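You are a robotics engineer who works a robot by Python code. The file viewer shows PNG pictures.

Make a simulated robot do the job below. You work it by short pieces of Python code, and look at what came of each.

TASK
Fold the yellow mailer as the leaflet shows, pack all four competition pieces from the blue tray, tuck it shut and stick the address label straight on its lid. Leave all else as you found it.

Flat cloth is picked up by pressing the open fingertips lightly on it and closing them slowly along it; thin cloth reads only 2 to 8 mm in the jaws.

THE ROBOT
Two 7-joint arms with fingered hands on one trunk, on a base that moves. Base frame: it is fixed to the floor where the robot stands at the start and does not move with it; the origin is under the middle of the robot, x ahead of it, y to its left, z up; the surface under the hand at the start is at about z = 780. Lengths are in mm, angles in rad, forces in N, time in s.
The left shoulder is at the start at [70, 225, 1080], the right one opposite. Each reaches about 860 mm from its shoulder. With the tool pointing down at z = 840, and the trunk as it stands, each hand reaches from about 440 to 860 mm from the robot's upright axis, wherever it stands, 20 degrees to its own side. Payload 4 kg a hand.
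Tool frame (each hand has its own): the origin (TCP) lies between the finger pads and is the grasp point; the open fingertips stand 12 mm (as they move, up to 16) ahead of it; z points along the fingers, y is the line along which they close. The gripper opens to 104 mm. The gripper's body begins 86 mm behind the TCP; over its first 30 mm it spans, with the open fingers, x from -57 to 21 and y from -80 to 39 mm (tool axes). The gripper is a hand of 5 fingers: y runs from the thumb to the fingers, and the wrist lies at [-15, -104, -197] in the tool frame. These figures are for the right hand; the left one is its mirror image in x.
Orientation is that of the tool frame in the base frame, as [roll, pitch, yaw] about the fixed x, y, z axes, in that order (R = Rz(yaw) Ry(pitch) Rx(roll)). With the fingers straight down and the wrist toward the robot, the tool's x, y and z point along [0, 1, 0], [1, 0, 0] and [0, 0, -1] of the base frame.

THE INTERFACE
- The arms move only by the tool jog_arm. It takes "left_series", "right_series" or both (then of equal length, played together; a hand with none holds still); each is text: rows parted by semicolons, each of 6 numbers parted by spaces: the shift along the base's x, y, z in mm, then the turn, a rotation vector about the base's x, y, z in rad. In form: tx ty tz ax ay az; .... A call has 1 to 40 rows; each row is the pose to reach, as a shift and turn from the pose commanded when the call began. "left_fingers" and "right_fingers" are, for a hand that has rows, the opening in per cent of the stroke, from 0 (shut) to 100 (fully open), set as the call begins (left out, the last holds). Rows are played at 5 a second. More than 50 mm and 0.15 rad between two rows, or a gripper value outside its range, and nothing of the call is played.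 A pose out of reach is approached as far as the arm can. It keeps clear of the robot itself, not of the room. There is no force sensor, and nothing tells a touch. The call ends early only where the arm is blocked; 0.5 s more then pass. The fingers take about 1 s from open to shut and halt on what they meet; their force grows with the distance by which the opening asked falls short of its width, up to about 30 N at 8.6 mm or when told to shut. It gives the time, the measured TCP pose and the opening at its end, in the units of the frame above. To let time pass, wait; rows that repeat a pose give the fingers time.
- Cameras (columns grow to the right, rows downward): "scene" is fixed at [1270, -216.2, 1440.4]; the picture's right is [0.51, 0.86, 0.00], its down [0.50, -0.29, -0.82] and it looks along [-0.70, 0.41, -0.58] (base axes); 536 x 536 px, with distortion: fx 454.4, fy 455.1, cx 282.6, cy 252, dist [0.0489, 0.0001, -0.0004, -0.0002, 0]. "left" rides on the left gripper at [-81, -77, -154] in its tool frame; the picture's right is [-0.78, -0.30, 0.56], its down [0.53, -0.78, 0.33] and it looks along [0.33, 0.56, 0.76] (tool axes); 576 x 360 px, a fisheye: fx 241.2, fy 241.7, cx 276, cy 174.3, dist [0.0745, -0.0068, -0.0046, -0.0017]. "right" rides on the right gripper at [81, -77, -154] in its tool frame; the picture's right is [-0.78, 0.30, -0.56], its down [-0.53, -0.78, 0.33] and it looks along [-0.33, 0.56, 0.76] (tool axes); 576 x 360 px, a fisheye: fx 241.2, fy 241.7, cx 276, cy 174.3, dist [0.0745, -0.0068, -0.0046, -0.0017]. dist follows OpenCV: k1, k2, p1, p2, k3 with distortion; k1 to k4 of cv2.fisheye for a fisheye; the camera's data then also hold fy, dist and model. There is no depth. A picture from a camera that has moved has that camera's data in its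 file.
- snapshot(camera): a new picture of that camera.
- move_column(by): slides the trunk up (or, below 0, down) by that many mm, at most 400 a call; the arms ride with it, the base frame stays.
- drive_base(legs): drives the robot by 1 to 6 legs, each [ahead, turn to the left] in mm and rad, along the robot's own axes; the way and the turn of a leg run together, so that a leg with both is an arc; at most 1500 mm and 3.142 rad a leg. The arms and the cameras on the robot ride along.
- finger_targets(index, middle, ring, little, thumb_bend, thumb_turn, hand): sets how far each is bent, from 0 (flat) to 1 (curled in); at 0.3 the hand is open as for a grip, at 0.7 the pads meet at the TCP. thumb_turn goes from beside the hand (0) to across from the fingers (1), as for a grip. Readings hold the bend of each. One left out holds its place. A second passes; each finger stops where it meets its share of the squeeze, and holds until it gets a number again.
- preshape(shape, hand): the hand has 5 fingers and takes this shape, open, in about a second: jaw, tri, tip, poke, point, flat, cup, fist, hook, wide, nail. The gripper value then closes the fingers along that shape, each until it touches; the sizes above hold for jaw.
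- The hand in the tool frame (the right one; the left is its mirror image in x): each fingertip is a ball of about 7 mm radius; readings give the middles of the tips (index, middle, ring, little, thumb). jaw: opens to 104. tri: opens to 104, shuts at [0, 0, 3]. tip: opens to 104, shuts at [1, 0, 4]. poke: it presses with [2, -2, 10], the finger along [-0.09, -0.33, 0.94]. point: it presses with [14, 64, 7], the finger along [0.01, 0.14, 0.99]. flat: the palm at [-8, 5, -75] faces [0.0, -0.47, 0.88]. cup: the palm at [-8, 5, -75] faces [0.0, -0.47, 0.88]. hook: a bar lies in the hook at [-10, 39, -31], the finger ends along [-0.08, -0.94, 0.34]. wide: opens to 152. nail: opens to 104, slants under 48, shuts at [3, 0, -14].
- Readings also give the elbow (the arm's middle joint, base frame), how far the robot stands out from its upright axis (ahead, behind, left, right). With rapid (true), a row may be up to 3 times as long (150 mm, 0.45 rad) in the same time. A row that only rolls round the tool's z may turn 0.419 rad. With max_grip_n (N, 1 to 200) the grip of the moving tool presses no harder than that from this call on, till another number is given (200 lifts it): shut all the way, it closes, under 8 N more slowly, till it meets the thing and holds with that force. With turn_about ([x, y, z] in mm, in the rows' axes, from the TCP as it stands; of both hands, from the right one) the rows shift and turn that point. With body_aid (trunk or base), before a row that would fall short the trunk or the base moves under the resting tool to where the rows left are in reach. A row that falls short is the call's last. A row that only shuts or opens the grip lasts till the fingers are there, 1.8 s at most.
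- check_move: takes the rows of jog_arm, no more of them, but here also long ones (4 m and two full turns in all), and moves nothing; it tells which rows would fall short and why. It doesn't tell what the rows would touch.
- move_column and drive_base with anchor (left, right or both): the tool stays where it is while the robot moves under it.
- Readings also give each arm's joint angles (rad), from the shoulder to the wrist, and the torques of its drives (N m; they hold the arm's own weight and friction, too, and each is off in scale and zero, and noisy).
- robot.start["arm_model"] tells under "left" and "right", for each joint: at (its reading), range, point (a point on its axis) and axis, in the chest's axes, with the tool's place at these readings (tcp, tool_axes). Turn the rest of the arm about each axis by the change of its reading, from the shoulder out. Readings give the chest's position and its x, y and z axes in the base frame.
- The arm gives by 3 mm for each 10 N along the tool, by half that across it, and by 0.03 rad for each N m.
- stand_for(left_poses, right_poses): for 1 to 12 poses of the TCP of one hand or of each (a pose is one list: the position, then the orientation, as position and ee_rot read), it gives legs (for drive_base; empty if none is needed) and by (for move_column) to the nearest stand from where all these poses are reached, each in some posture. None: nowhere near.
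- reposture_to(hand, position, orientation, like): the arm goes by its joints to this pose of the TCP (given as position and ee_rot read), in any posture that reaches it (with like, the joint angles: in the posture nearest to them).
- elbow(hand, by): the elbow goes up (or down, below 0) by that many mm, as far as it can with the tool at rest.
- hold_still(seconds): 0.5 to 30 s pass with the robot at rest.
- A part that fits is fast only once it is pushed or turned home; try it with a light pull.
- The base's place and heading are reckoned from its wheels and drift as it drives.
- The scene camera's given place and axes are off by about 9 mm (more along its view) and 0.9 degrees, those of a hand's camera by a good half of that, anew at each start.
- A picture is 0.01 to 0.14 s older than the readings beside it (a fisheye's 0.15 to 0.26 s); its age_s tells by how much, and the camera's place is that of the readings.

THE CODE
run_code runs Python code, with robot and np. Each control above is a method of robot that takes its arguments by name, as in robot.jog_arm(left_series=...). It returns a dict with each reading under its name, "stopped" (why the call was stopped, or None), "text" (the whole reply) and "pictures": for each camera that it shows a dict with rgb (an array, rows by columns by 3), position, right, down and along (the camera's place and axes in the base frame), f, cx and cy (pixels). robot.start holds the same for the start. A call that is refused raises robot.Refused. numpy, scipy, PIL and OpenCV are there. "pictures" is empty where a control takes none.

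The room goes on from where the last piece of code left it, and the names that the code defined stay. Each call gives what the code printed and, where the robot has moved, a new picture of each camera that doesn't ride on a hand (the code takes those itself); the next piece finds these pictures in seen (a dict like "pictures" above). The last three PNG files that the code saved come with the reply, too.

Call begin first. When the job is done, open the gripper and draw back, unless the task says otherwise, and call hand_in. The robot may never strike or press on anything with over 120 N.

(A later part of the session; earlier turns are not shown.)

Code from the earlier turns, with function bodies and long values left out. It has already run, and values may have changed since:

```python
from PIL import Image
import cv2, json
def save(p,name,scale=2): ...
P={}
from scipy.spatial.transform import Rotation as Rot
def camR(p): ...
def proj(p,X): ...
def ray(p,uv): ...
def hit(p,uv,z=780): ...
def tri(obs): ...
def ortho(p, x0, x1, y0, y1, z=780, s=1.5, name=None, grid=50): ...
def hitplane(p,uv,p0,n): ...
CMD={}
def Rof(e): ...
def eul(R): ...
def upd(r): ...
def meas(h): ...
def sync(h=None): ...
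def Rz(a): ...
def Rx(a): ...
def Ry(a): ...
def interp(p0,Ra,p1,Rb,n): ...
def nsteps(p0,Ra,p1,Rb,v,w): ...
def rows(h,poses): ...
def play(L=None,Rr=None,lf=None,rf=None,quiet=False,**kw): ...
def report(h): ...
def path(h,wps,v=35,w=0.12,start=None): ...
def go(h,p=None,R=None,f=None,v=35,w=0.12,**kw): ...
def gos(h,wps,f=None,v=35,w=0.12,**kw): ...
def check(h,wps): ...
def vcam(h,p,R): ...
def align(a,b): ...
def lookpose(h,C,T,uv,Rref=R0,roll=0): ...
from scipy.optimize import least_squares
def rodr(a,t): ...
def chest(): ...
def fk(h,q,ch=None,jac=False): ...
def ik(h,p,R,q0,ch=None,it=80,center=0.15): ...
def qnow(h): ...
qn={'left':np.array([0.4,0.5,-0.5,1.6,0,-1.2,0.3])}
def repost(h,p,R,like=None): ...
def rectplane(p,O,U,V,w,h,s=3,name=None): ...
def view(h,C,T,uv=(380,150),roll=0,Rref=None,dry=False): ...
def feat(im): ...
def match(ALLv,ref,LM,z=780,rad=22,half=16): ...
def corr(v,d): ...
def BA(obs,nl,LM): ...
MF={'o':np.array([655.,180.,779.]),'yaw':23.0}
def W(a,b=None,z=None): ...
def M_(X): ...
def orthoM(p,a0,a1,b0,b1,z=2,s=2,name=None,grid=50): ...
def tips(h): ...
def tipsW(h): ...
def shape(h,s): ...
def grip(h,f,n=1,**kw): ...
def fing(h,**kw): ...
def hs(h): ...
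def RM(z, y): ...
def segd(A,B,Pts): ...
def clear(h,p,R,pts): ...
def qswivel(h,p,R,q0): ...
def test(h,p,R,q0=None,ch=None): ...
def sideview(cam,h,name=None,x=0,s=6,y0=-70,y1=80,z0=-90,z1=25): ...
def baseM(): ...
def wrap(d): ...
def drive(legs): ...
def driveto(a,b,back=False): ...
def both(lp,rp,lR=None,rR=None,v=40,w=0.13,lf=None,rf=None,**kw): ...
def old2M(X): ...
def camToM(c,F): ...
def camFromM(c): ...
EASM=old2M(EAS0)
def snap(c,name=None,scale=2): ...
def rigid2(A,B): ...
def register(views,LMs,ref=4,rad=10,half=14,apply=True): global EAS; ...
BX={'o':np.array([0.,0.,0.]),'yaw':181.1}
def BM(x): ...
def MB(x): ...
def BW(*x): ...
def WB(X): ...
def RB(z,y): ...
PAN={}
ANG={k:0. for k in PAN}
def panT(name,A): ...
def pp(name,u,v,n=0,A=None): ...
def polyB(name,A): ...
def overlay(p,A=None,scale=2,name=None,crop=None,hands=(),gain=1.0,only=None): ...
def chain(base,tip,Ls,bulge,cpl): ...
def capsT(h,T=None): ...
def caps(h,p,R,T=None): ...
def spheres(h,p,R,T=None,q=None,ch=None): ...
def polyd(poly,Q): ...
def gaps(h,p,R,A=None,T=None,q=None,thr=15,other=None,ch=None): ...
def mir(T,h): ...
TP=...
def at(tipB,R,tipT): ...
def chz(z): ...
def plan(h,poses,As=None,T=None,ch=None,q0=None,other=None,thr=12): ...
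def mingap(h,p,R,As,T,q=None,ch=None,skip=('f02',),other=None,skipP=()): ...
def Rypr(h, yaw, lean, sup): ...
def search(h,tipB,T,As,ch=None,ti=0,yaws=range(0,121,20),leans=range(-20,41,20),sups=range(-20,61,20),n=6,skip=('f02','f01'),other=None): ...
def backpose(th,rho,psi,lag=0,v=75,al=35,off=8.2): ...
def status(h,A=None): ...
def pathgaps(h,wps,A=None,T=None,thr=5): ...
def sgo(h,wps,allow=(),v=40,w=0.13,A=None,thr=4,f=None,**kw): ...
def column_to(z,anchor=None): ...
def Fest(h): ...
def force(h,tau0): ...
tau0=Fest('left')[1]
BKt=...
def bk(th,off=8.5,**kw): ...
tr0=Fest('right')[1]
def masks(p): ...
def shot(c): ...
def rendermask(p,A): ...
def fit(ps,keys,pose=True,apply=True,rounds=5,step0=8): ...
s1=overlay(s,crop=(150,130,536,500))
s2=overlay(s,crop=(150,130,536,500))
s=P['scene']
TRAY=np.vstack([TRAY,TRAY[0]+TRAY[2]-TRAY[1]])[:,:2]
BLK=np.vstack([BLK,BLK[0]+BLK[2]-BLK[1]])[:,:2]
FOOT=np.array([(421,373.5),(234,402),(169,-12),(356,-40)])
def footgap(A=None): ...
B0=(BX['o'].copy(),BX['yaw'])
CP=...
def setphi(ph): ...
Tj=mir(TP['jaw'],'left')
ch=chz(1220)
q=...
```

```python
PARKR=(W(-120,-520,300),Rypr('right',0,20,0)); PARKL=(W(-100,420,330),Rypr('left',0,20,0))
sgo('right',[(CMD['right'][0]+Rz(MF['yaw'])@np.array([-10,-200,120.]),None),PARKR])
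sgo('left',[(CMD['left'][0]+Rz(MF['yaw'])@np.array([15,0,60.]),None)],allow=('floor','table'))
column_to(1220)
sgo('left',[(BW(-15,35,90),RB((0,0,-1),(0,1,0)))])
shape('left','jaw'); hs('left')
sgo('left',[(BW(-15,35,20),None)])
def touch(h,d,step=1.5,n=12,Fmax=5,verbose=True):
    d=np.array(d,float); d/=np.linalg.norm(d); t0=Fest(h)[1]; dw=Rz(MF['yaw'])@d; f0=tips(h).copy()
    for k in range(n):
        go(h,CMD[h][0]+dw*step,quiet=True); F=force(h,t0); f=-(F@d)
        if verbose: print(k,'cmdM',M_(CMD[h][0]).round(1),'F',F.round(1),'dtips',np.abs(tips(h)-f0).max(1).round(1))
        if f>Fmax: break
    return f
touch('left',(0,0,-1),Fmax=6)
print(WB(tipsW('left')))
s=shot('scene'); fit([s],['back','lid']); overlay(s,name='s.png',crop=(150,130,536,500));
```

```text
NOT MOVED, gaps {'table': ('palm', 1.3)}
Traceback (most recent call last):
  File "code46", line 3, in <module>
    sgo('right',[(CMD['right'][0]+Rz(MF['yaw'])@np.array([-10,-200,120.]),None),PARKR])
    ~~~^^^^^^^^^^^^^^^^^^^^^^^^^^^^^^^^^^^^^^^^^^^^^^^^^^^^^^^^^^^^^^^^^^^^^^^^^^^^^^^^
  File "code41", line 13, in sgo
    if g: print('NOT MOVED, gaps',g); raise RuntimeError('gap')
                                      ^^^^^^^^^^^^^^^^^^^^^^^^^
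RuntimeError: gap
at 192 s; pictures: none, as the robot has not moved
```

```python
def dM(*d): return Rz(MF['yaw'])@np.array(d,float)
go('right',CMD['right'][0]+dM(-30,-10,10))
sgo('right',[(CMD['right'][0]+dM(0,-190,120.),None),PARKR])
sgo('left',[(CMD['left'][0]+dM(15,0,60.),None)],allow=('floor','table'))
column_to(1220)
sgo('left',[(BW(-15,35,90),RB((0,0,-1),(0,1,0)))])
shape('left','jaw'); hs('left')
sgo('left',[(BW(-15,35,20),None)])
def touch(h,d,step=1.5,n=12,Fmax=5,verbose=True):
    d=np.array(d,float); d/=np.linalg.norm(d); t0=Fest(h)[1]; dw=Rz(MF['yaw'])@d; f0=tips(h).copy()
    for k in range(n):
        go(h,CMD[h][0]+dw*step,quiet=True); F=force(h,t0); f=-(F@d)
        if verbose: print(k,'cmdM',M_(CMD[h][0]).round(1),'F',F.round(1),'dtips',np.abs(tips(h)-f0).max(1).round(1))
        if f>Fmax: break
    return f
touch('left',(0,0,-1),Fmax=6)
print(WB(tipsW('left')))
s=shot('scene'); fit([s],['back','lid']); overlay(s,name='s.png',crop=(150,130,536,500));
```

```text
right t 193.2 pos [804.6 391.3 858.9] err [ 1.43 -1.13 -2.61] rot err [0.001, 0.001, -0.004] w 95.9 elb [1065.5, 757.7, 873.0]
right t 198.8 pos [ 547.2  729.8 1078.6] err [ 0.01  0.34 -0.7 ] rot err [0.001, 0.002, 0.001] w 95.9 elb [929.3, 931.7, 1066.1]
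left t 199.7 pos [582.3 182.  843.9] err [0.26 1.58 1.25] rot err [0.004, 0.001, 0.0] w 0.2 elb [975.3, 3.7, 946.5]
column [1126.2, 432.3, 1218.4] None
left t 202.6 pos [563.2 226.6 868.8] err [-0.81 -0.84 -0.5 ] rot err [-0.001, -0.004, 0.001] w 0.2 elb [882.5, 44.1, 1071.7]
left jaw 92.3 [0.31, 0.36, 0.37, 0.39, 0.34, 0.98] [[-5.6, 58.1, 2.9], [10.9, 51.6, 4.7], [27.7, 51.0, 2.2], [43.8, 48.7, -15.3], [-0.1, -56.5, 2.0]]
left t 204.5 pos [564.  228.1 798.3] err [-0.01  0.66 -1.  ] rot err [0.0, -0.003, 0.002] w 96.6 elb [884.0, 67.6, 1046.7]
0 cmdM [ 19.  -37.3  18.5] F [-0.7  2.3  1.4] dtips [0. 0. 0. 0. 0.]
1 cmdM [ 19.  -37.3  17. ] F [-0.1  1.8  0.7] dtips [0. 0. 0. 0. 0.]
2 cmdM [ 19.  -37.3  15.5] F [-0.5  2.   2.7] dtips [0. 0. 0. 0. 0.]
3 cmdM [ 19.  -37.3  14. ] F [-0.2  1.1  4.1] dtips [0.  1.3 0.  0.  0. ]
4 cmdM [ 19.  -37.3  12.5] F [-0.3  1.6  5.7] dtips [0.  1.3 0.  0.  0. ]
5 cmdM [ 19.  -37.3  11. ] F [-0.6  2.4  7.5] dtips [0.  0.6 0.  0.9 0. ]
[[ -9.8   94.25  12.79]
 [-27.4   93.81  12.24]
 [-43.69  94.43  15.89]
 [-57.52  89.13  33.99]
 [-16.54 -23.97  12.6 ]]
fit {'back': 63.0, 'lid': 0.0} [ 2. -3.  0.] 182.7
at 208 s; pictures: scene, s.png
```

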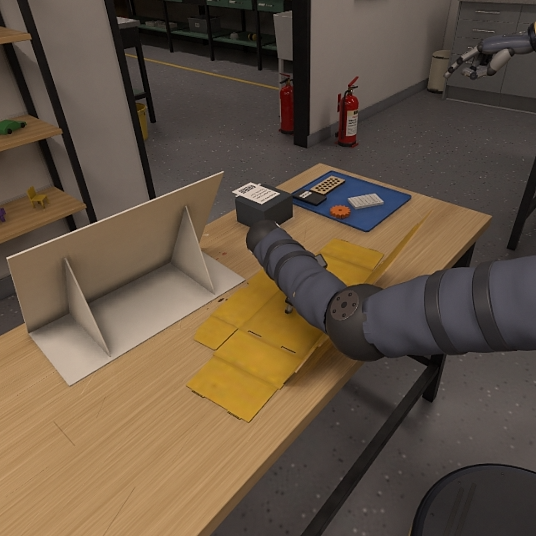

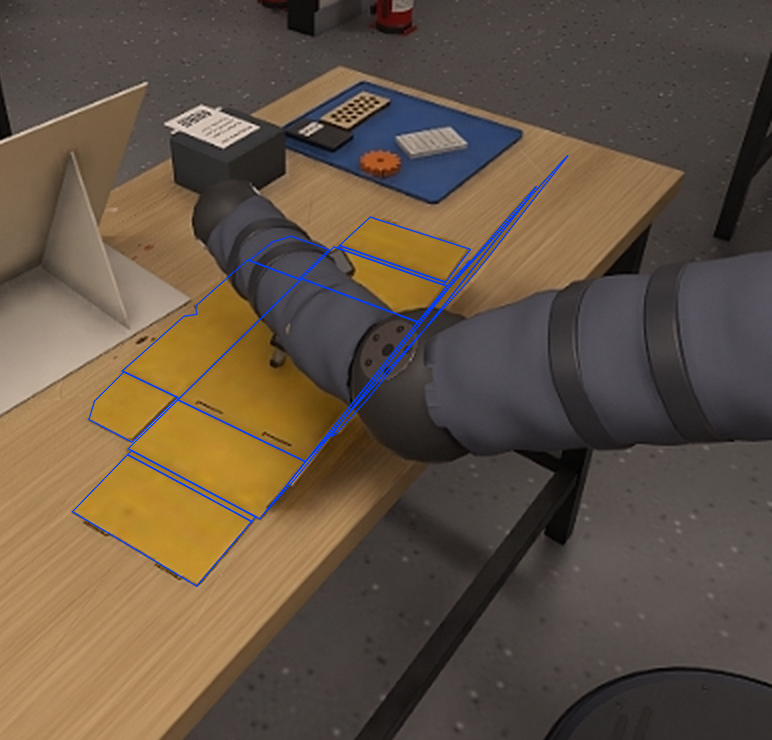

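```python
def relB(h): p,R=CMD[h]; return WB(p),(Rz(MF['yaw']+BX['yaw']).T@R)
def fromB(rel): return BW(rel[0]),Rz(MF['yaw']+BX['yaw'])@rel[1]
def drag(h,targets,v=15,w=0.06,**kw):
    rel=relB(h); poses=[]; cur=(BX['o'].copy(),BX['yaw'])
    for a,b,yaw in targets:
        o=np.array([a,b,0.]); n=int(max(1,np.ceil(np.linalg.norm(o-cur[0])/v),np.ceil(abs(np.radians(yaw-cur[1]))/w)))
        for k in range(1,n+1):
            BX['o']=cur[0]+(o-cur[0])*k/n; BX['yaw']=cur[1]+(yaw-cur[1])*k/n; poses.append(fromB(rel))
        cur=(o,yaw)
    return play(L=poses,**kw) if h=='left' else play(Rr=poses,**kw)
def cp(ph): return (np.interp(ph,CP[:,0],CP[:,1]),np.interp(ph,CP[:,0],CP[:,2]),B0[1]+ph)
drag('left',[cp(10),cp(25)]); print(BX)
s=shot('scene'); l=shot('left'); fit([s,l],['back']); overlay(s,name='s.png',crop=(150,130,536,500)); overlay(l,name='l.png'); status('left')
```

```text
left t 212.5 pos [644.6 261.7 794.5] err [-2.16  0.36  4.2 ] rot err [0.005, 0.008, -0.004] w 96.0 elb [969.0, 7.9, 1004.9]
{'o': array([-100.,  -20.,    0.]), 'yaw': 207.49999999999997}
fit {'back': 23.0} [16.  0.  0.] 201.9
left tipB [95.9 70.  12.7] thumbB [ 99.3 -49.1  14.3] q [ 0.78  0.43 -1.16  1.54  0.98 -0.92 -0.2 ] elb [-298.  297.  226.] {'floor': ('f12', 2.8), 'back': ('t2', -4.6), 'table': ('f12', 4.4)}
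at 213 s; pictures: scene, s.png, l.png
```

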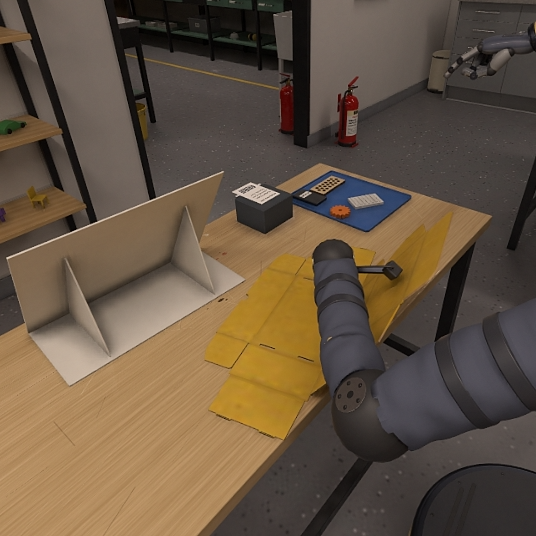

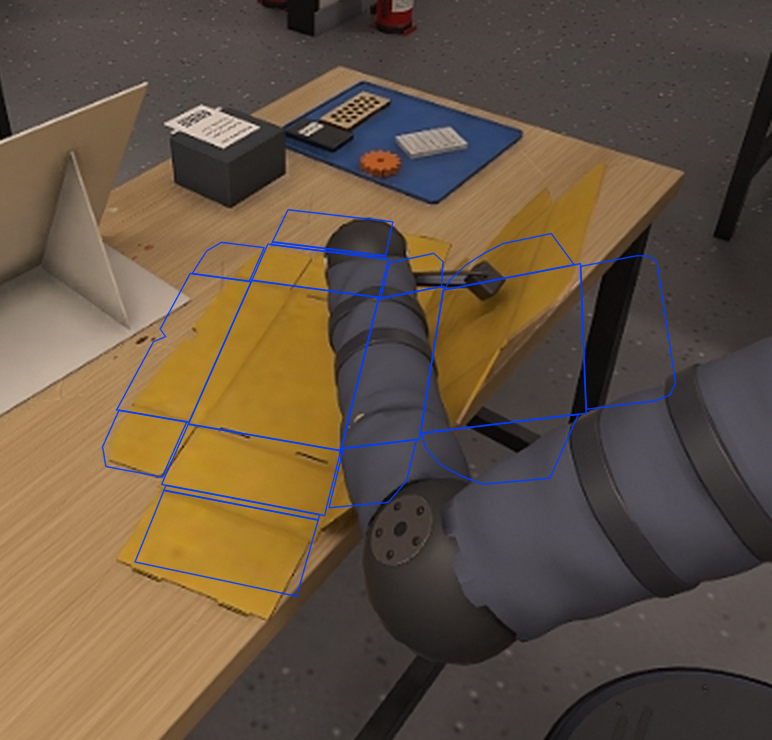

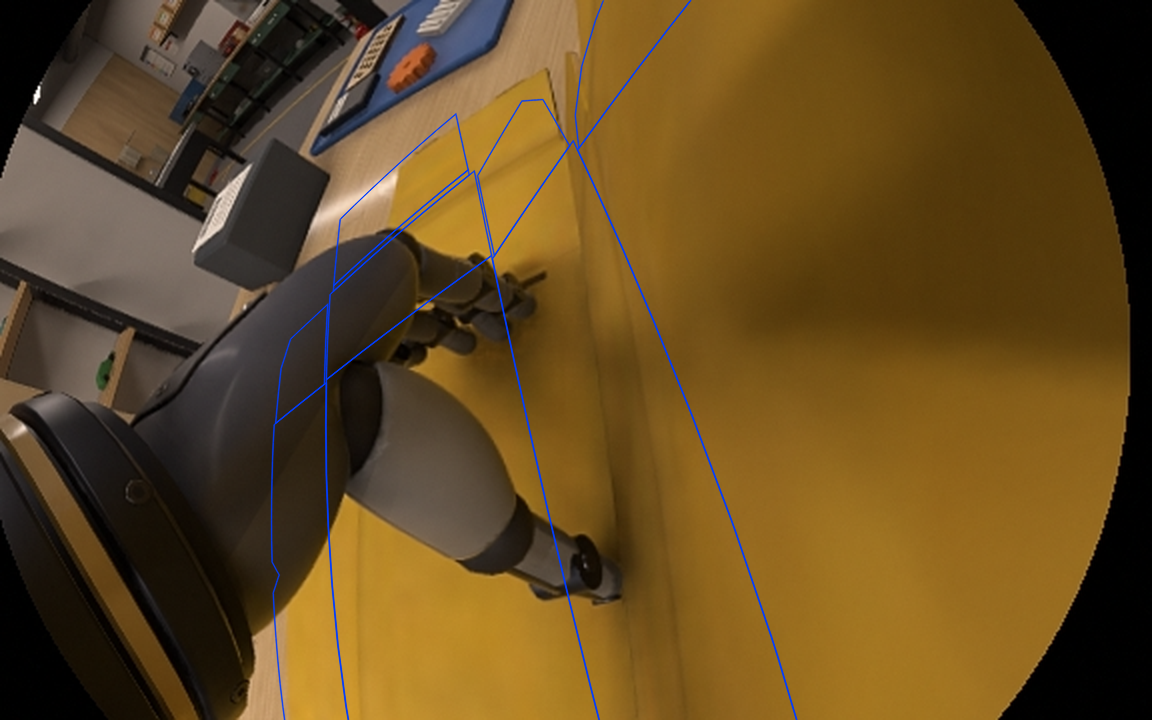

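```python
def fitpts(obs,keys=(),pose=True):
    # obs: (cam, (u,v) px, panel, (u,v) flat)
    A=dict(ANG); z=BX['o'][2]
    def res(x):
        for k,v in zip(keys,x): A[k]=float(v)
        if pose: BX['o']=np.array([x[-3],x[-2],z]); BX['yaw']=float(x[-1])
        return np.concatenate([proj(c,BW(pp(k,*f,0,A)))[0]-np.array(uv) for c,uv,k,f in obs])
    x0=[A[k] for k in keys]+([BX['o'][0],BX['o'][1],BX['yaw']] if pose else [])
    s_=least_squares(res,x0); r=res(s_.x); ANG.update(A); print('fitpts',{k:round(A[k],1) for k in keys},BX['o'].round(1),round(BX['yaw'],1),r.round(1))
def cpx(x,y,crop=(150,130),sc=2): return (crop[0]+(x+0.5)/sc-0.5,crop[1]+(y+0.5)/sc-0.5)
ANG['back']=63; ANG['lid']=0
fitpts([(s,cpx(117,560),'innerN',(-71,-283)),(s,cpx(267,617),'innerN',(71,-283)),(s,cpx(451,243),'innerP',(71,283)),(s,cpx(161,476),'fearN',(-80,-190.5))])
fit([s],['back','lid'],step0=2)
overlay(s,name='s.png',crop=(150,130,536,500)); overlay(l,name='l.png'); status('left')
```

```text
fitpts {} [-19.1   3.9   0. ] 192.1 [-0.1 -0.8  0.   0.5 -0.2 -0.2  0.2  0.4]
fit {'back': 57.0, 'lid': 2.0} [-21.4   5.4   0. ] 192.1
left tipB [47.2 98.5 12.7] thumbB [ 70.8 -18.3  14.3] q [ 0.78  0.43 -1.16  1.54  0.98 -0.92 -0.2 ] elb [-298.  297.  226.] {'floor': ('f12', 2.6), 'back': ('t2', 4.5), 'lid': ('cam', -2.8), 'table': ('f12', 4.4)}
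at 213 s; pictures: s.png, l.png
```

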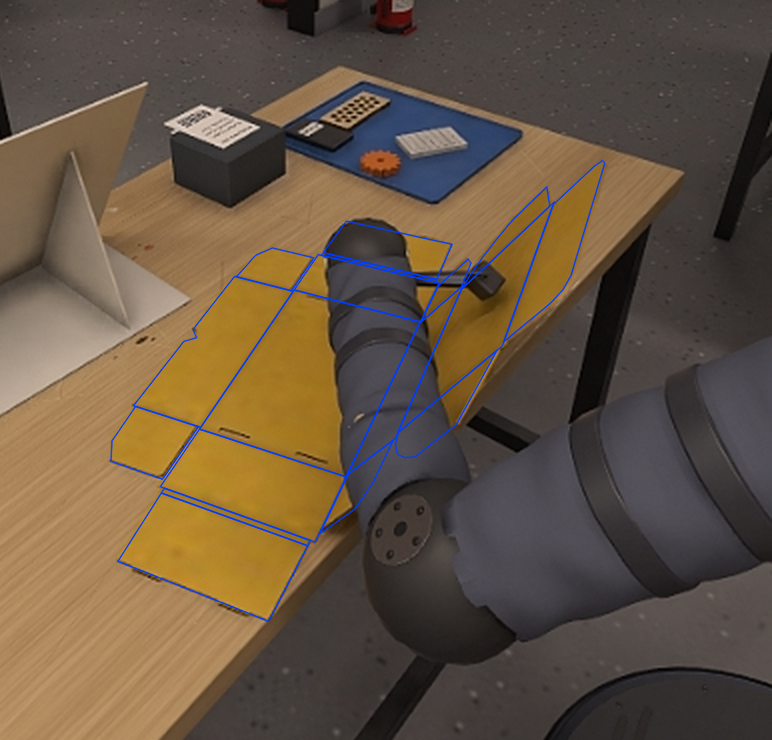

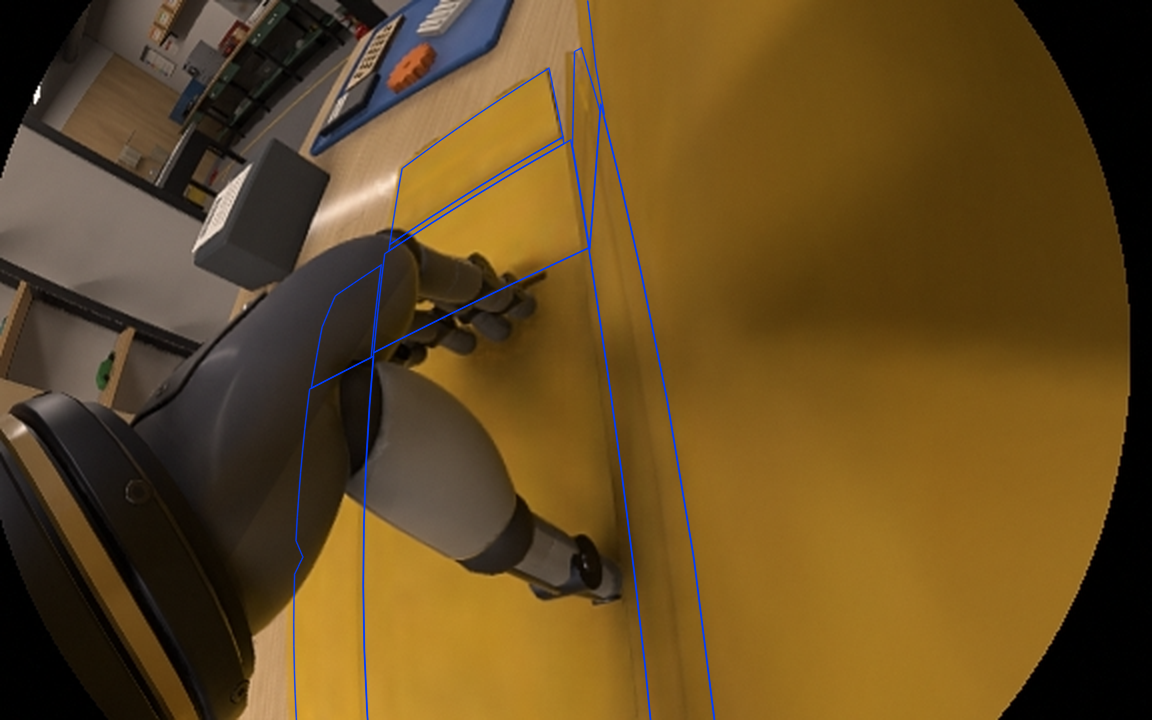

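```python
sync('left')
go('left',CMD['left'][0]+np.array([0,0,12.])+(BW(-25,0,0)-BW(0,0,0)))
sgo('left',[(BW(-15,52,70),RB((0,0,-1),(0,1,0)))])
shape('left','wide'); fing('left',index=0.02,middle=0.06,ring=0.04,little=0.3,thumb_bend=0,thumb_turn=1); hs('left')
s=shot('scene'); fit([s],['back','lid'],step0=2)
T=tips('left'); dy=T[1,1]-T[4,1]; dz=(T[0,2]+T[1,2])/2-T[4,2]; print(dy,dz)
def Rpress(h,ydirB):
    T=tips(h); f=T[1] if T[1,2]>T[0,2] else T[0]; al=np.arctan2(f[2]-T[4,2],f[1]-T[4,1])
    return RB((0,0,-1),ydirB)@Rx(-np.degrees(al))
R=Rpress('left',(0,1,0)); p,R=at((-15,-30,17),R,T[4]); print(WB(p+T@R.T))
sgo('left',[(p,R)])
touch('left',(0,0,-1),Fmax=6); print(WB(tipsW('left')))
```

```text
left t 213.4 pos [625.3 248.3 802.4] err [ 2.34 -0.88 -4.1 ] rot err [-0.008, -0.009, 0.004] w 96.3 elb [956.6, 11.7, 1015.1]
left t 214.7 pos [578.6 235.7 846.3] err [ 2.01 -1.08 -3.  ] rot err [-0.009, -0.01, 0.002] w 96.4 elb [907.4, 32.9, 1051.9]
left fingers 158.9 [0.02, 0.12, 0.05, 0.31, 0.05, 0.97] [[-11.2, 95.0, -21.8], [11.2, 89.9, -7.7], [31.8, 92.3, -18.8], [43.1, 56.2, -18.8], [-2.4, -78.0, -7.7]]
fit {'back': 57.0, 'lid': 1.5} [-20.9   4.9   0. ] 192.2
167.9 -7.05
[[ -6.2 143.   31.1]
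 [-28.6 137.9  17. ]
 [-49.2 140.3  28.1]
 [-60.5 104.2  28.1]
 [-15.  -30.   17. ]]
left t 217.8 pos [578.1 230.8 783.5] err [ 2.3  -1.54 -5.1 ] rot err [-0.008, -0.009, 0.003] w 158.3 elb [909.6, 48.2, 1029.1]
0 cmdM [  6.3 -38.3   7.8] F [-1.1  1.4  1.7] dtips [0. 0. 0. 0. 0.]
1 cmdM [  6.3 -38.3   6.3] F [-1.3  1.6  3.4] dtips [0. 0. 0. 0. 0.]
2 cmdM [  6.3 -38.3   4.8] F [-0.1  1.1  3.4] dtips [0.  0.  0.  0.  7.4]
3 cmdM [  6.3 -38.3   3.3] F [0.9 1.4 4.8] dtips [0.  0.  0.  0.  9.4]
4 cmdM [  6.3 -38.3   1.8] F [-0.6  0.8  8. ] dtips [ 0.   1.1  0.   0.  10.1]
[[ -6.63 139.64  20.54]
 [-29.08 145.02  10.52]
 [-50.01 139.89  17.26]
 [-60.33 104.39  17.26]
 [ -5.07 -32.95  10.52]]
at 221 s; pictures: scene
```

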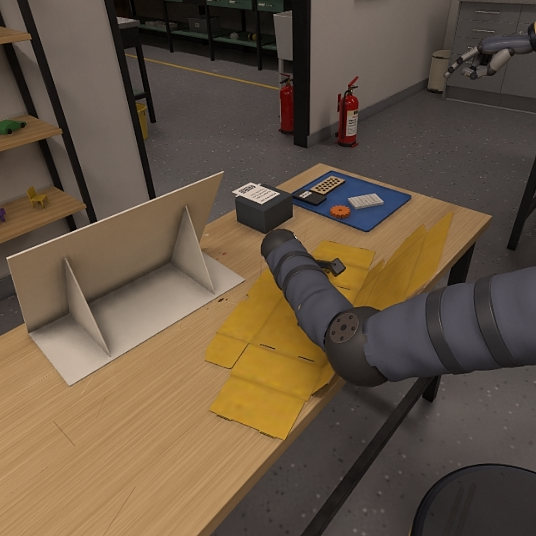

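```python
b0=(BX['o'].copy(),BX['yaw'])
drag('left',[(-50,-5,197)],v=8)
BX['o']=(BX['o']+b0[0])/2; BX['yaw']=(BX['yaw']+b0[1])/2
s=shot('scene'); fit([s],['back','lid'],step0=4); overlay(s,name='s.png',crop=(150,130,536,500)); print(WB(tipsW('left'))); hs('left')
```

```text
left t 222.5 pos [598.8 246.  781.3] err [ 0.95 -1.36  0.2 ] rot err [-0.011, -0.008, 0.003] w 159.2 elb [928.9, 34.5, 1022.3]
fit {'back': 56.0, 'lid': 3.0} [-21.4   5.7   0. ] 192.2
[[ 11.74 143.13  23.03]
 [-10.21 143.97  10.79]
 [-31.52 139.63  19.93]
 [-38.7  103.37  19.61]
 [ 23.79 -29.15  11.48]]
left fingers 159.2 [0.02, 0.07, 0.04, 0.3, 0.08, 0.96] [[-10.9, 93.1, -22.3], [10.9, 96.0, -10.1], [32.5, 93.4, -19.2], [42.8, 57.9, -18.4], [-8.0, -79.4, -8.4]]
at 222 s; pictures: scene, s.png
```

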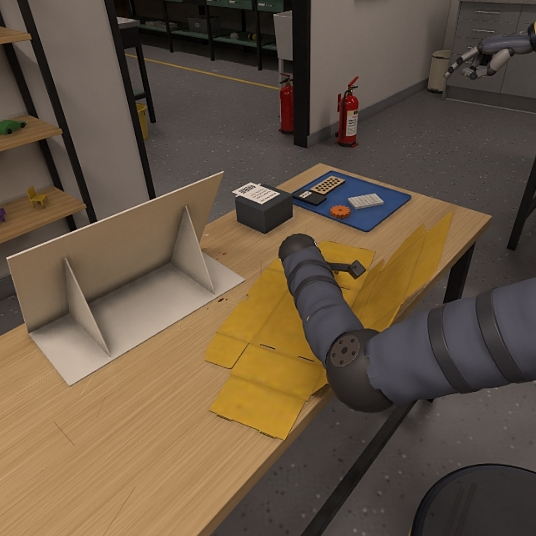

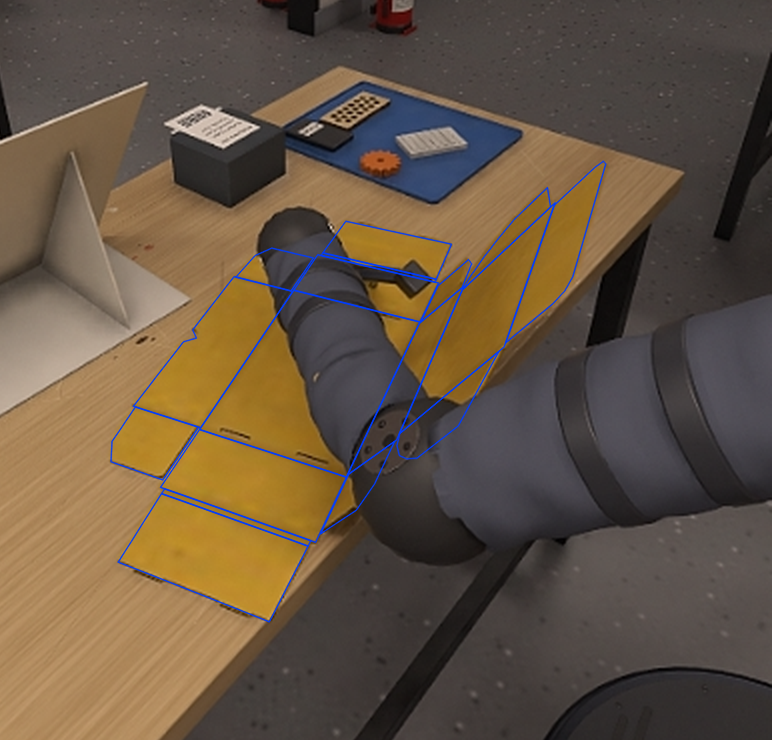

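```python
go('left',CMD['left'][0]+np.array([0,0,60.])+(BW(-20,-30,0)-BW(0,0,0)))
def resync(h,n=5):
    es=[];rs=[]
    for k in range(n):
        go(h,CMD[h][0]+np.array([0,0,1.5 if k%2==0 else -1.5]),quiet=True); p,R=meas(h); es.append(p-CMD[h][0]); rs.append(Rot.from_matrix(R@CMD[h][1].T).as_rotvec())
    e=np.mean(es,0); r=np.mean(rs,0); CMD[h]=(CMD[h][0]+e,Rot.from_rotvec(r).as_matrix()@CMD[h][1]); print('resync',h,e,r*1000)
resync('left'); shape('left','jaw'); grip('left',50)
B1=(BX['o'].copy(),BX['yaw'])
def axesP(name,A=None):
    R,t=panT(name,ANG if A is None else A); return R[:,0],R[:,1],R[:,2]
def tuckgrasp(v,tilt,depth=20,sgn=-1):
    r,vv,n=axesP('tuck'); t=np.radians(tilt)
    return BW(pp('tuck',379.5-depth,v)),RB(-r*np.cos(t)+vv*np.sin(t),sgn*n)
CP=np.array([(9.7,B1[0][0],B1[0][1]),(25,-55,-10),(50,-90,-35),(70,-115,-65),(90,-128,-85),(110,-125,-85),(130,-112,-78),(150,-108,-60),(177.5,-115,-45)])
ch=chz(1330); q=qn['left']
for ph in (9.7,25,50,70,90,105,115):
    setphi(ph); q=plan('left',[tuckgrasp(-55,20)],None,mir(TP['jaw0'],'left'),ch,q); print('   ',q,footgap())
q=qn['right']
for ph in (105,130,150,177):
    setphi(ph); q=plan('right',[tuckgrasp(-55,30)],None,TP['jaw0'],ch,q); print('   ',q,footgap())
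BX['o'],BX['yaw']=B1[0].copy(),B1[1]
```

```text
left t 223.3 pos [598.4 209.  836.8] err [ 2.75 -2.37 -4.3 ] rot err [-0.008, -0.008, 0.003] w 158.1 elb [932.9, 5.4, 1044.6]
resync left [ 2.03 -1.55 -3.94] [-9.97 -9.46  4.96]
0 e0 m0.15 elb [-289.  370.  419.] wr [-274.   62.  457.] {'tuck': ('f12', -1.2)}
    [ 1.04  0.69 -1.41  2.36  1.22 -1.42 -1.54] [27, 72, 113, 57]
0 e0 m0.20 elb [-229.  275.  425.] wr [-313.  -22.  457.] {'tuck': ('f12', -1.2)}
    [ 1.16  0.36 -1.6   2.32  1.06 -1.41 -0.95] [42, 55, 114, 92]
0 e0 m0.32 elb [-204.  133.  447.] wr [-319. -155.  457.] {'tuck': ('f02', -1.2)}
    [ 1.25 -0.08 -1.67  1.96  1.01 -1.44 -0.4 ] [34, 89, 91, 99]
0 e0 m0.06 elb [-223.   47.  456.] wr [-289. -256.  457.] {'tuck': ('f02', -1.2)}
    [ 1.26 -0.34 -1.64  1.52  1.   -1.45 -0.22] [64, 137, 110, 97]
0 e129 m0.02 elb [-227.   36.  459.] wr [-163. -267.  437.] {'tuck': ('f02', -1.2)}
    [ 1.26 -0.38 -1.59  1.06  0.98 -1.45 -0.14] [18, 178, 112, 79]
0 e209 m0.02 elb [-224.   36.  472.] wr [ -68. -230.  432.] {'tuck': ('f12', -1.2)}
    [ 1.3  -0.38 -1.57  0.74  1.02 -1.41 -0.09] [21, 210, 158, 58]
0 e209 m0.02 elb [-221.   36.  480.] wr [ -41. -214.  439.] {'tuck': ('f12', -1.2)}
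    [ 1.33 -0.38 -1.56  0.65  1.04 -1.42 -0.01] [8, 225, 204, 58]
0 e0 m0.27 elb [-457. -493.  301.] wr [-218. -346.  434.] {'tuck': ('f12', -1.2)}
    [ 0.08  0.71 -0.12  2.25  0.56 -1.7   2.08] [21, 210, 158, 58]
0 e0 m0.56 elb [-349. -495.  351.] wr [ -86. -353.  434.] {'tuck': ('f12', -1.2)}
    [ 0.56  0.75 -0.5   1.76  0.85 -1.44  1.67] [35, 202, 243, 39]
0 e0 m0.66 elb [-267. -439.  381.] wr [  11. -310.  434.] {'tuck': ('f02', -1.2)}
    [ 0.88  0.56 -0.74  1.34  1.01 -1.35  1.26] [109, 157, 302, 86]
0 e0 m0.56 elb [-191. -308.  441.] wr [ 104. -214.  434.] {'tuck': ('f12', -1.2)}
    [ 1.19  0.16 -0.89  0.62  1.2  -1.29  0.62] [201, 73, 275, 81]
at 229 s; pictures: scene
```

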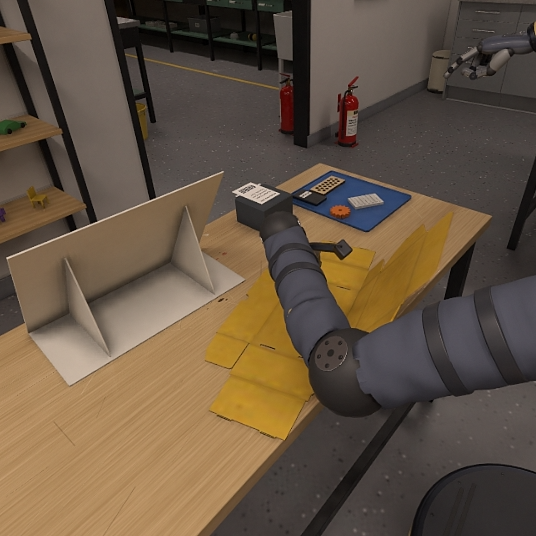

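```python
for z in (1330,1400):
    ch=chz(z); print(z)
    for h,v,tilt,phs in [('left',-60,40,(9.7,40,70,80,90)),('right',-55,30,(55,70,90,130,177)),('right',-20,10,(55,70,90,130,165))]:
        q=qn[h]; out=[]
        for ph in phs:
            setphi(ph); p,R=tuckgrasp(v,tilt); q,e,pts,m=ik(h,p,R,q,ch); out.append((ph,round(e),round(float(m),2),M_(pts[5]).round().tolist()))
        print(h,v,tilt,out)
BX['o'],BX['yaw']=B1[0].copy(),B1[1]
```

```text
1330
left -60 40 [(9.7, 0, 0.12, [-273.0, 131.0, 432.0]), (40, 0, 0.19, [-356.0, -44.0, 432.0]), (70, 0, 0.13, [-348.0, -222.0, 432.0]), (80, 11, 0.02, [-319.0, -267.0, 429.0]), (90, 103, 0.02, [-248.0, -275.0, 407.0])]
right -55 30 [(55, 13, 0.02, [-352.0, -134.0, 429.0]), (70, 67, 0.02, [-321.0, -214.0, 404.0]), (90, 0, 0.04, [-285.0, -313.0, 434.0]), (130, 0, 0.45, [-86.0, -353.0, 434.0]), (177, 0, 0.54, [104.0, -214.0, 434.0])]
right -20 10 [(55, 139, 0.02, [-282.0, -213.0, 458.0]), (70, 122, 0.02, [-252.0, -282.0, 466.0]), (90, 61, 0.02, [-188.0, -335.0, 463.0]), (130, 0, 0.08, [-4.0, -298.0, 458.0]), (165, 0, 0.32, [103.0, -170.0, 458.0])]
1400
left -60 40 [(9.7, 0, 0.25, [-273.0, 131.0, 432.0]), (40, 0, 0.31, [-356.0, -44.0, 432.0]), (70, 0, 0.18, [-348.0, -222.0, 432.0]), (80, 0, 0.04, [-324.0, -270.0, 432.0]), (90, 100, 0.02, [-259.0, -274.0, 399.0])]
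right -55 30 [(55, 0, 0.14, [-355.0, -139.0, 434.0]), (70, 0, 0.06, [-340.0, -226.0, 434.0]), (90, 0, 0.18, [-285.0, -313.0, 434.0]), (130, 0, 0.57, [-86.0, -353.0, 434.0]), (177, 0, 0.28, [104.0, -214.0, 434.0])]
right -20 10 [(55, 6, 0.02, [-281.0, -204.0, 458.0]), (70, 7, 0.02, [-252.0, -269.0, 458.0]), (90, 1, 0.02, [-187.0, -323.0, 458.0]), (130, 0, 0.24, [-4.0, -298.0, 458.0]), (165, 0, 0.34, [103.0, -170.0, 458.0])]
at 229 s; pictures: none, as the robot has not moved
```

```python
def column_to(z):
    z0=chest()[0][2]; by=float(z-z0); r=upd(robot.move_column(by=by))
    for h in CMD:
        if r['stopped']: sync(h)
        else: CMD[h]=(CMD[h][0]+np.array([0,0,by]),CMD[h][1])
    print('column',r['chest position'],r['stopped'],[(meas(h)[0]-CMD[h][0]).round(1) for h in CMD])
column_to(1400)
s=shot('scene'); fit([s],['back','lid'],step0=2); B1=(BX['o'].copy(),BX['yaw'])
pg,Rg=tuckgrasp(-55,30); pre=pg-Rg[:,2]*55
sgo('left',[(CMD['left'][0]+dM(0,80,110),None),(pre+dM(40,40,30),Rg),(pre,Rg)])
status('left')
s=shot('scene'); l=shot('left'); overlay(s,name='s.png',hands=['left']); overlay(l,name='l.png');
```

```text
column [1126.5, 432.4, 1401.5] None [array([ 0.4,  0.9, -2.3]), array([1. , 0.1, 0.7])]
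fit {'back': 56.1, 'lid': 2.8} [-20.9   4.7   0. ] 192.2
left t 236.1 pos [ 874.6  253.9 1058.4] err [ 1.09 -0.89 -1.93] rot err [-0.003, -0.0, 0.002] w 51.3 elb [1075.6, -84.9, 1236.1]
left tipB [277.5 -86.8 256.4] thumbB [221.4 -82.5 295.2] q [ 0.72  0.88 -1.28  2.44  1.08 -1.28 -1.83] elb [-371.  418.  457.] {}
at 236 s; pictures: scene, s.png, l.png
```

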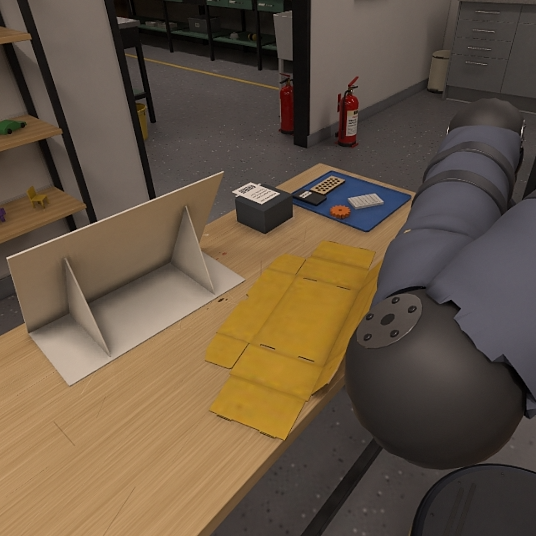

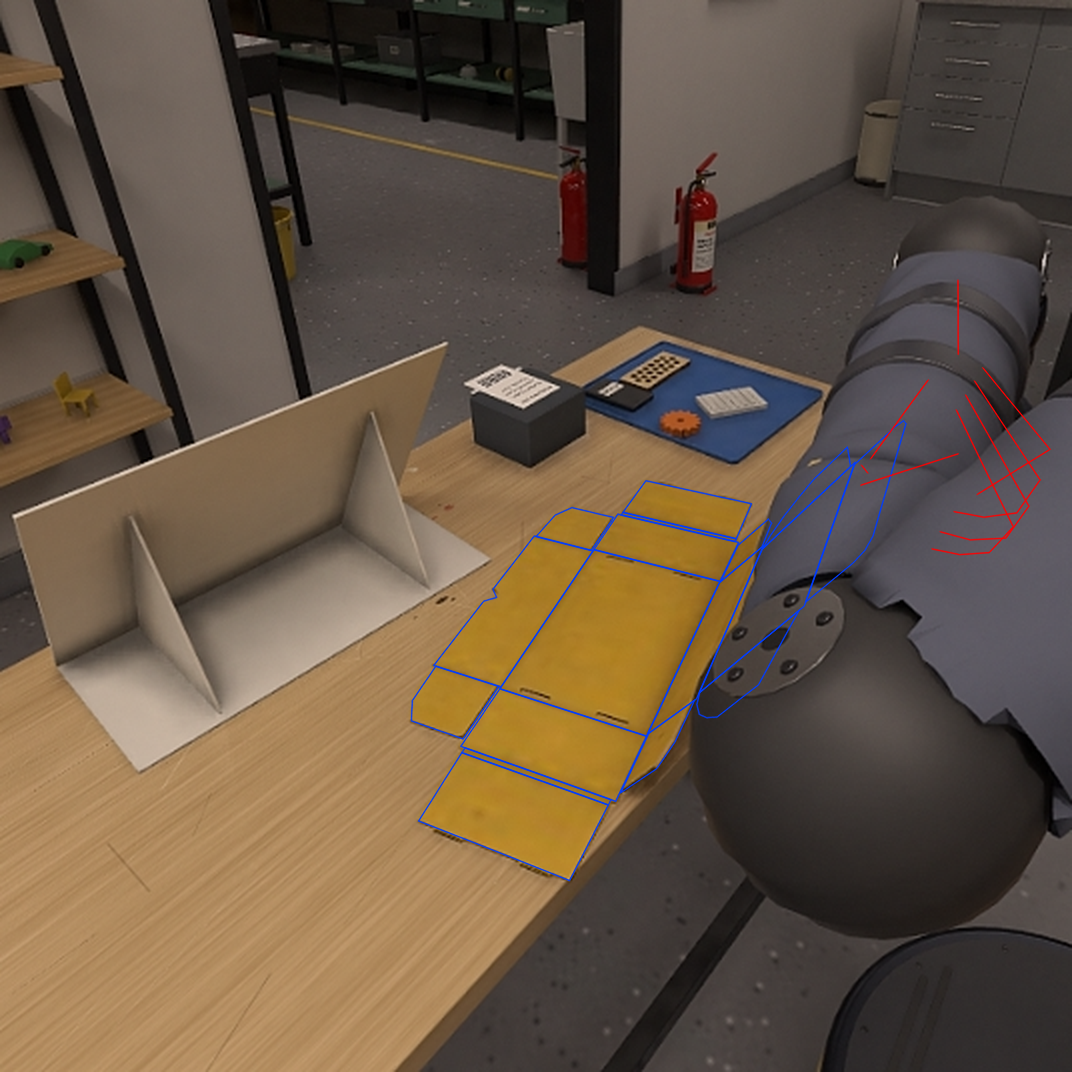

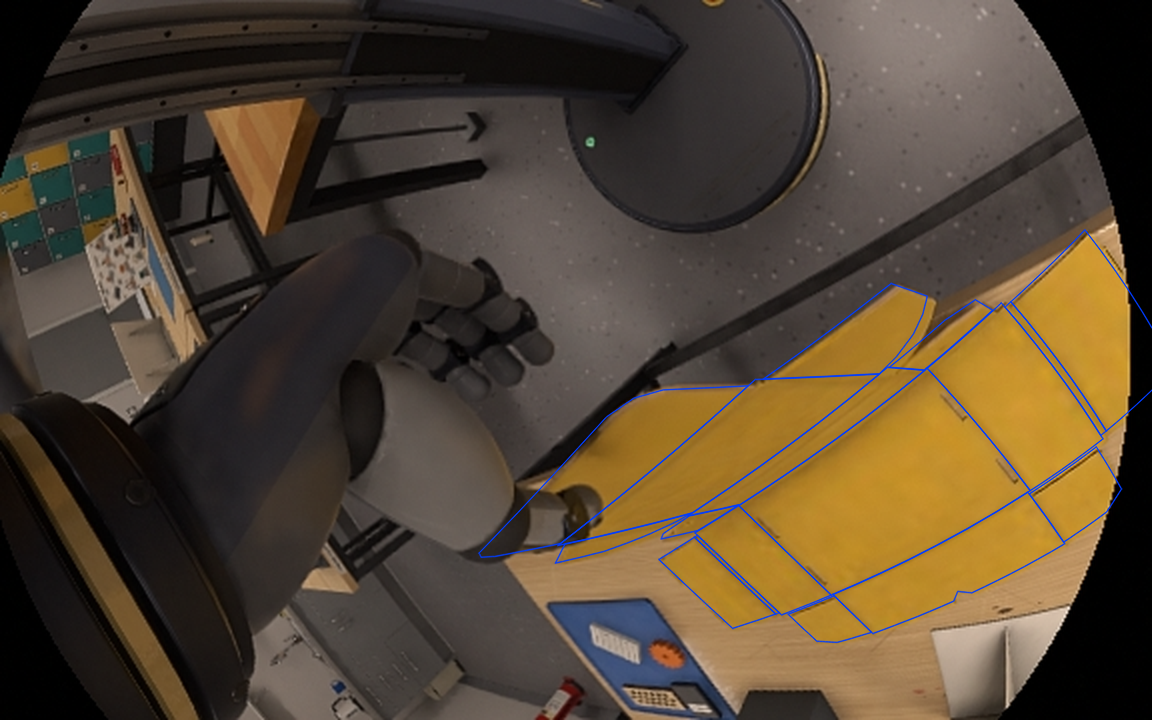

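```python
pg,Rg=tuckgrasp(-50,30,depth=28)
go('left',pg,Rg,v=20)
grip('left',0,n=3,max_grip_n=25); hs('left')
rel=relB('left'); wps=[]
for ph in (15,25,35,50,60,70):
    setphi(ph); wps.append(fromB(rel))
BX['o'],BX['yaw']=B1[0].copy(),B1[1]
r=check('left',wps)
if 'fall short' not in r['text']:
    drag('left',[cp(25)],v=10,w=0.04)
s=shot('scene'); l=shot('left'); fit([s],[],step0=2); overlay(s,name='s.png',crop=(150,130,536,500)); overlay(l,name='l.png');
```

```text
left t 237.5 pos [ 831.1  267.7 1010.2] err [-1.21 -0.72 -2.51] rot err [-0.002, -0.002, 0.001] w 51.3 elb [1053.5, -63.7, 1213.1]
left jaw 0.0 [0.71, 0.71, 0.71, 0.72, 0.69, 1.0] [[-7.0, 2.8, 3.7], [9.8, 3.9, 3.6], [27.2, 2.9, 1.8], [43.1, 1.6, -12.3], [-0.1, -8.8, 3.0]]
every row is in reach
left fingertips at the last pose, as now bent (base frame): [[735.0, 517.0, 1004.0], [721.0, 523.0, 1012.0], [707.0, 527.0, 1021.0], [700.0, 536.0, 1038.0], [730.0, 509.0, 1014.0]]
left t 242.0 pos [ 832.6  348.4 1011.7] err [-1.78  0.59 -1.01] rot err [-0.006, -0.002, -0.005] w 0.0 elb [1015.4, 12.6, 1157.2]
fit {} [-59.8  -3.5   0. ] 210.2
at 242 s; pictures: scene, s.png, l.png
```

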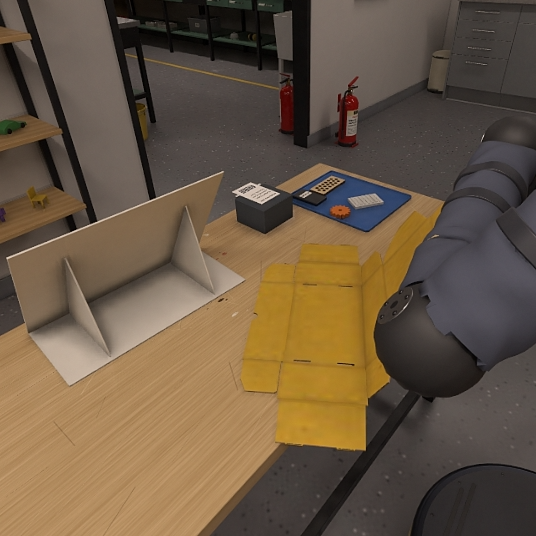

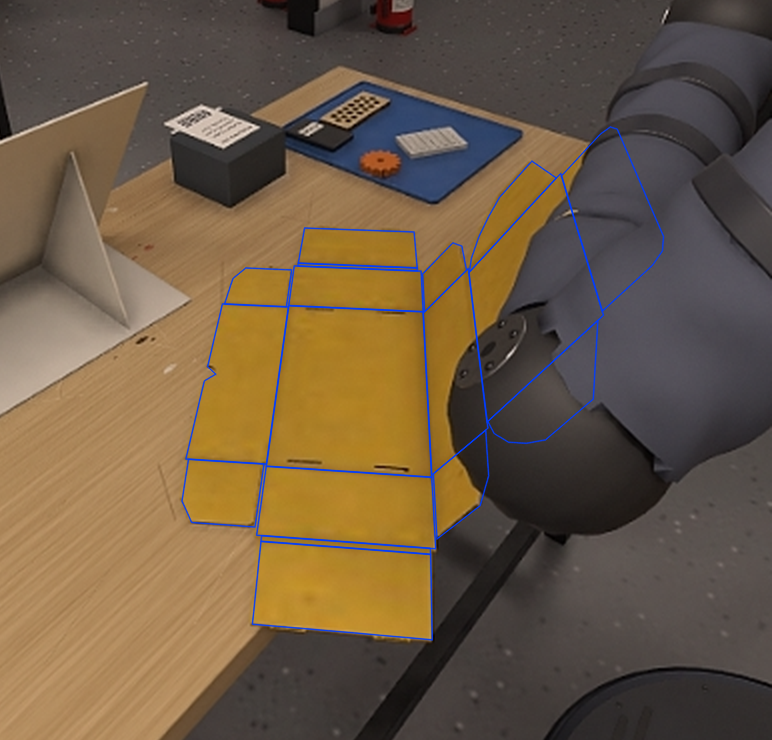

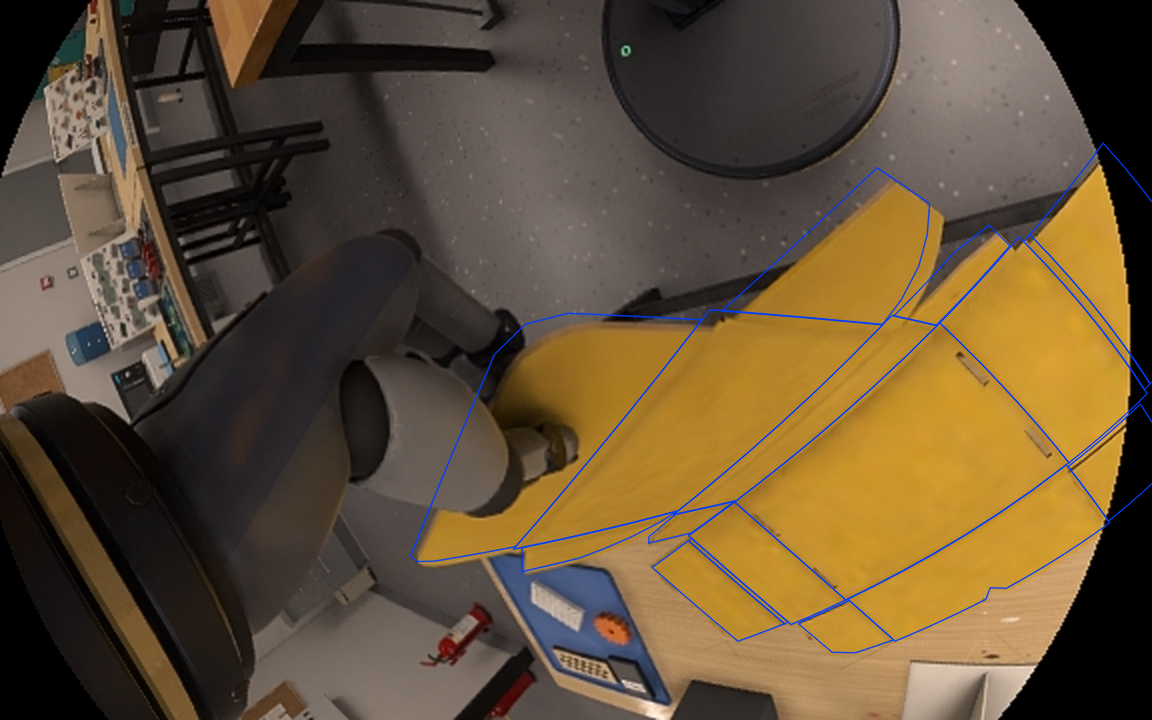

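```python
drag('left',[cp(40),cp(55)],v=10,w=0.04)
s=shot('scene'); fit([s],[],step0=2); print(footgap())
rel=relB('left'); B2=(BX['o'].copy(),BX['yaw']); setphi(73); wp=fromB(rel); BX['o'],BX['yaw']=B2[0].copy(),B2[1]
r=check('left',[wp])
if 'fall short' not in r['text']: drag('left',[cp(73)],v=10,w=0.04)
s=shot('scene'); fit([s],['back','lid'],step0=2); print(footgap()); overlay(s,name='s.png',crop=(150,130,536,530));
```

```text
left t 245.2 pos [ 776.6  467.3 1011.1] err [-1.04  0.55 -1.61] rot err [0.001, -0.004, -0.005] w 0.0 elb [956.3, 164.7, 1124.1]
fit {} [-98.8 -39.5   0. ] 238.7
[35, 107, 102, 92]
every row is in reach
left fingertips at the last pose, as now bent (base frame): [[727.0, 521.0, 1004.0], [713.0, 526.0, 1012.0], [700.0, 530.0, 1023.0], [694.0, 538.0, 1039.0], [722.0, 512.0, 1014.0]]
left t 248.1 pos [ 722.3  520.5 1010.2] err [-1.43  0.03 -2.51] rot err [0.002, -0.005, -0.001] w 0.0 elb [867.7, 215.3, 1212.5]
fit {'back': 59.1, 'lid': -0.5} [-115.7  -68.     0. ] 255.5
[54, 144, 109, 96]
at 248 s; pictures: scene, s.png
```

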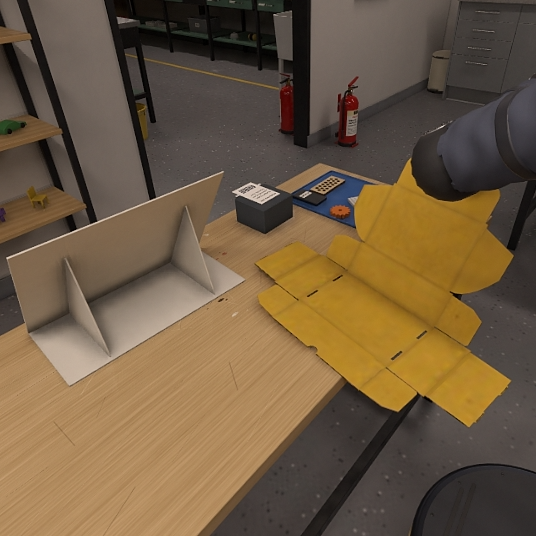

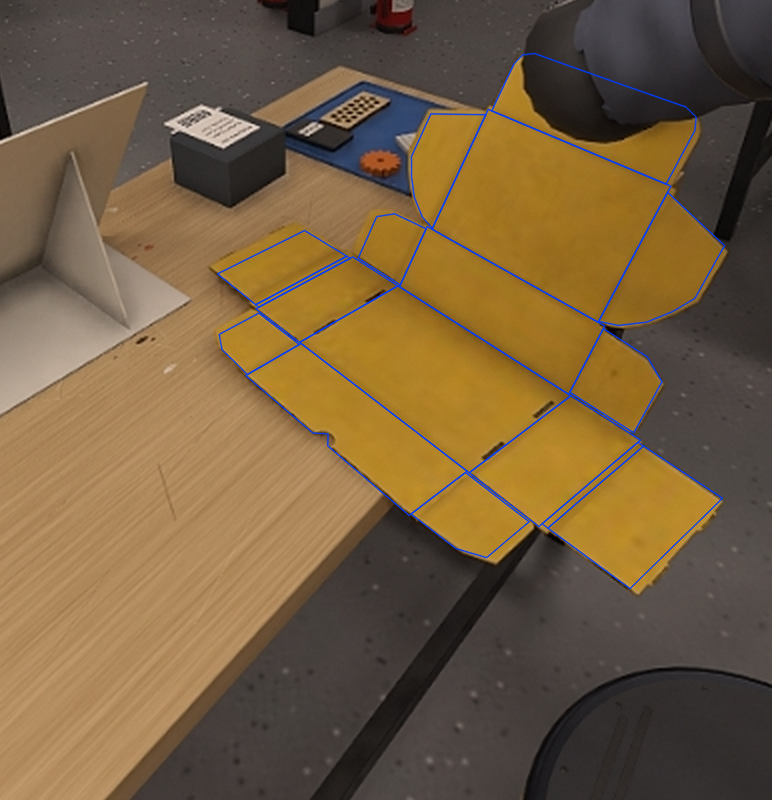

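```python
drag('left',[(-96,-68,255.5)],v=10,w=0.04)
grip('left',20,n=2); s1=snap('scene'); grip('left',50,n=3)
s=shot('scene'); fit([s],['back','lid'],step0=2); print(footgap()); overlay(s,name='s.png',crop=(150,130,536,530));
```

```text
left t 248.8 pos [ 705.3  515.9 1010.5] err [ 0.31  1.51 -2.21] rot err [0.005, -0.006, -0.0] w 0.0 elb [868.9, 213.4, 1214.2]
fit {'back': 57.4, 'lid': -0.4} [-110.8  -61.     0. ] 258.3
[33, 160, 103, 87]
at 252 s; pictures: scene, s.png
```

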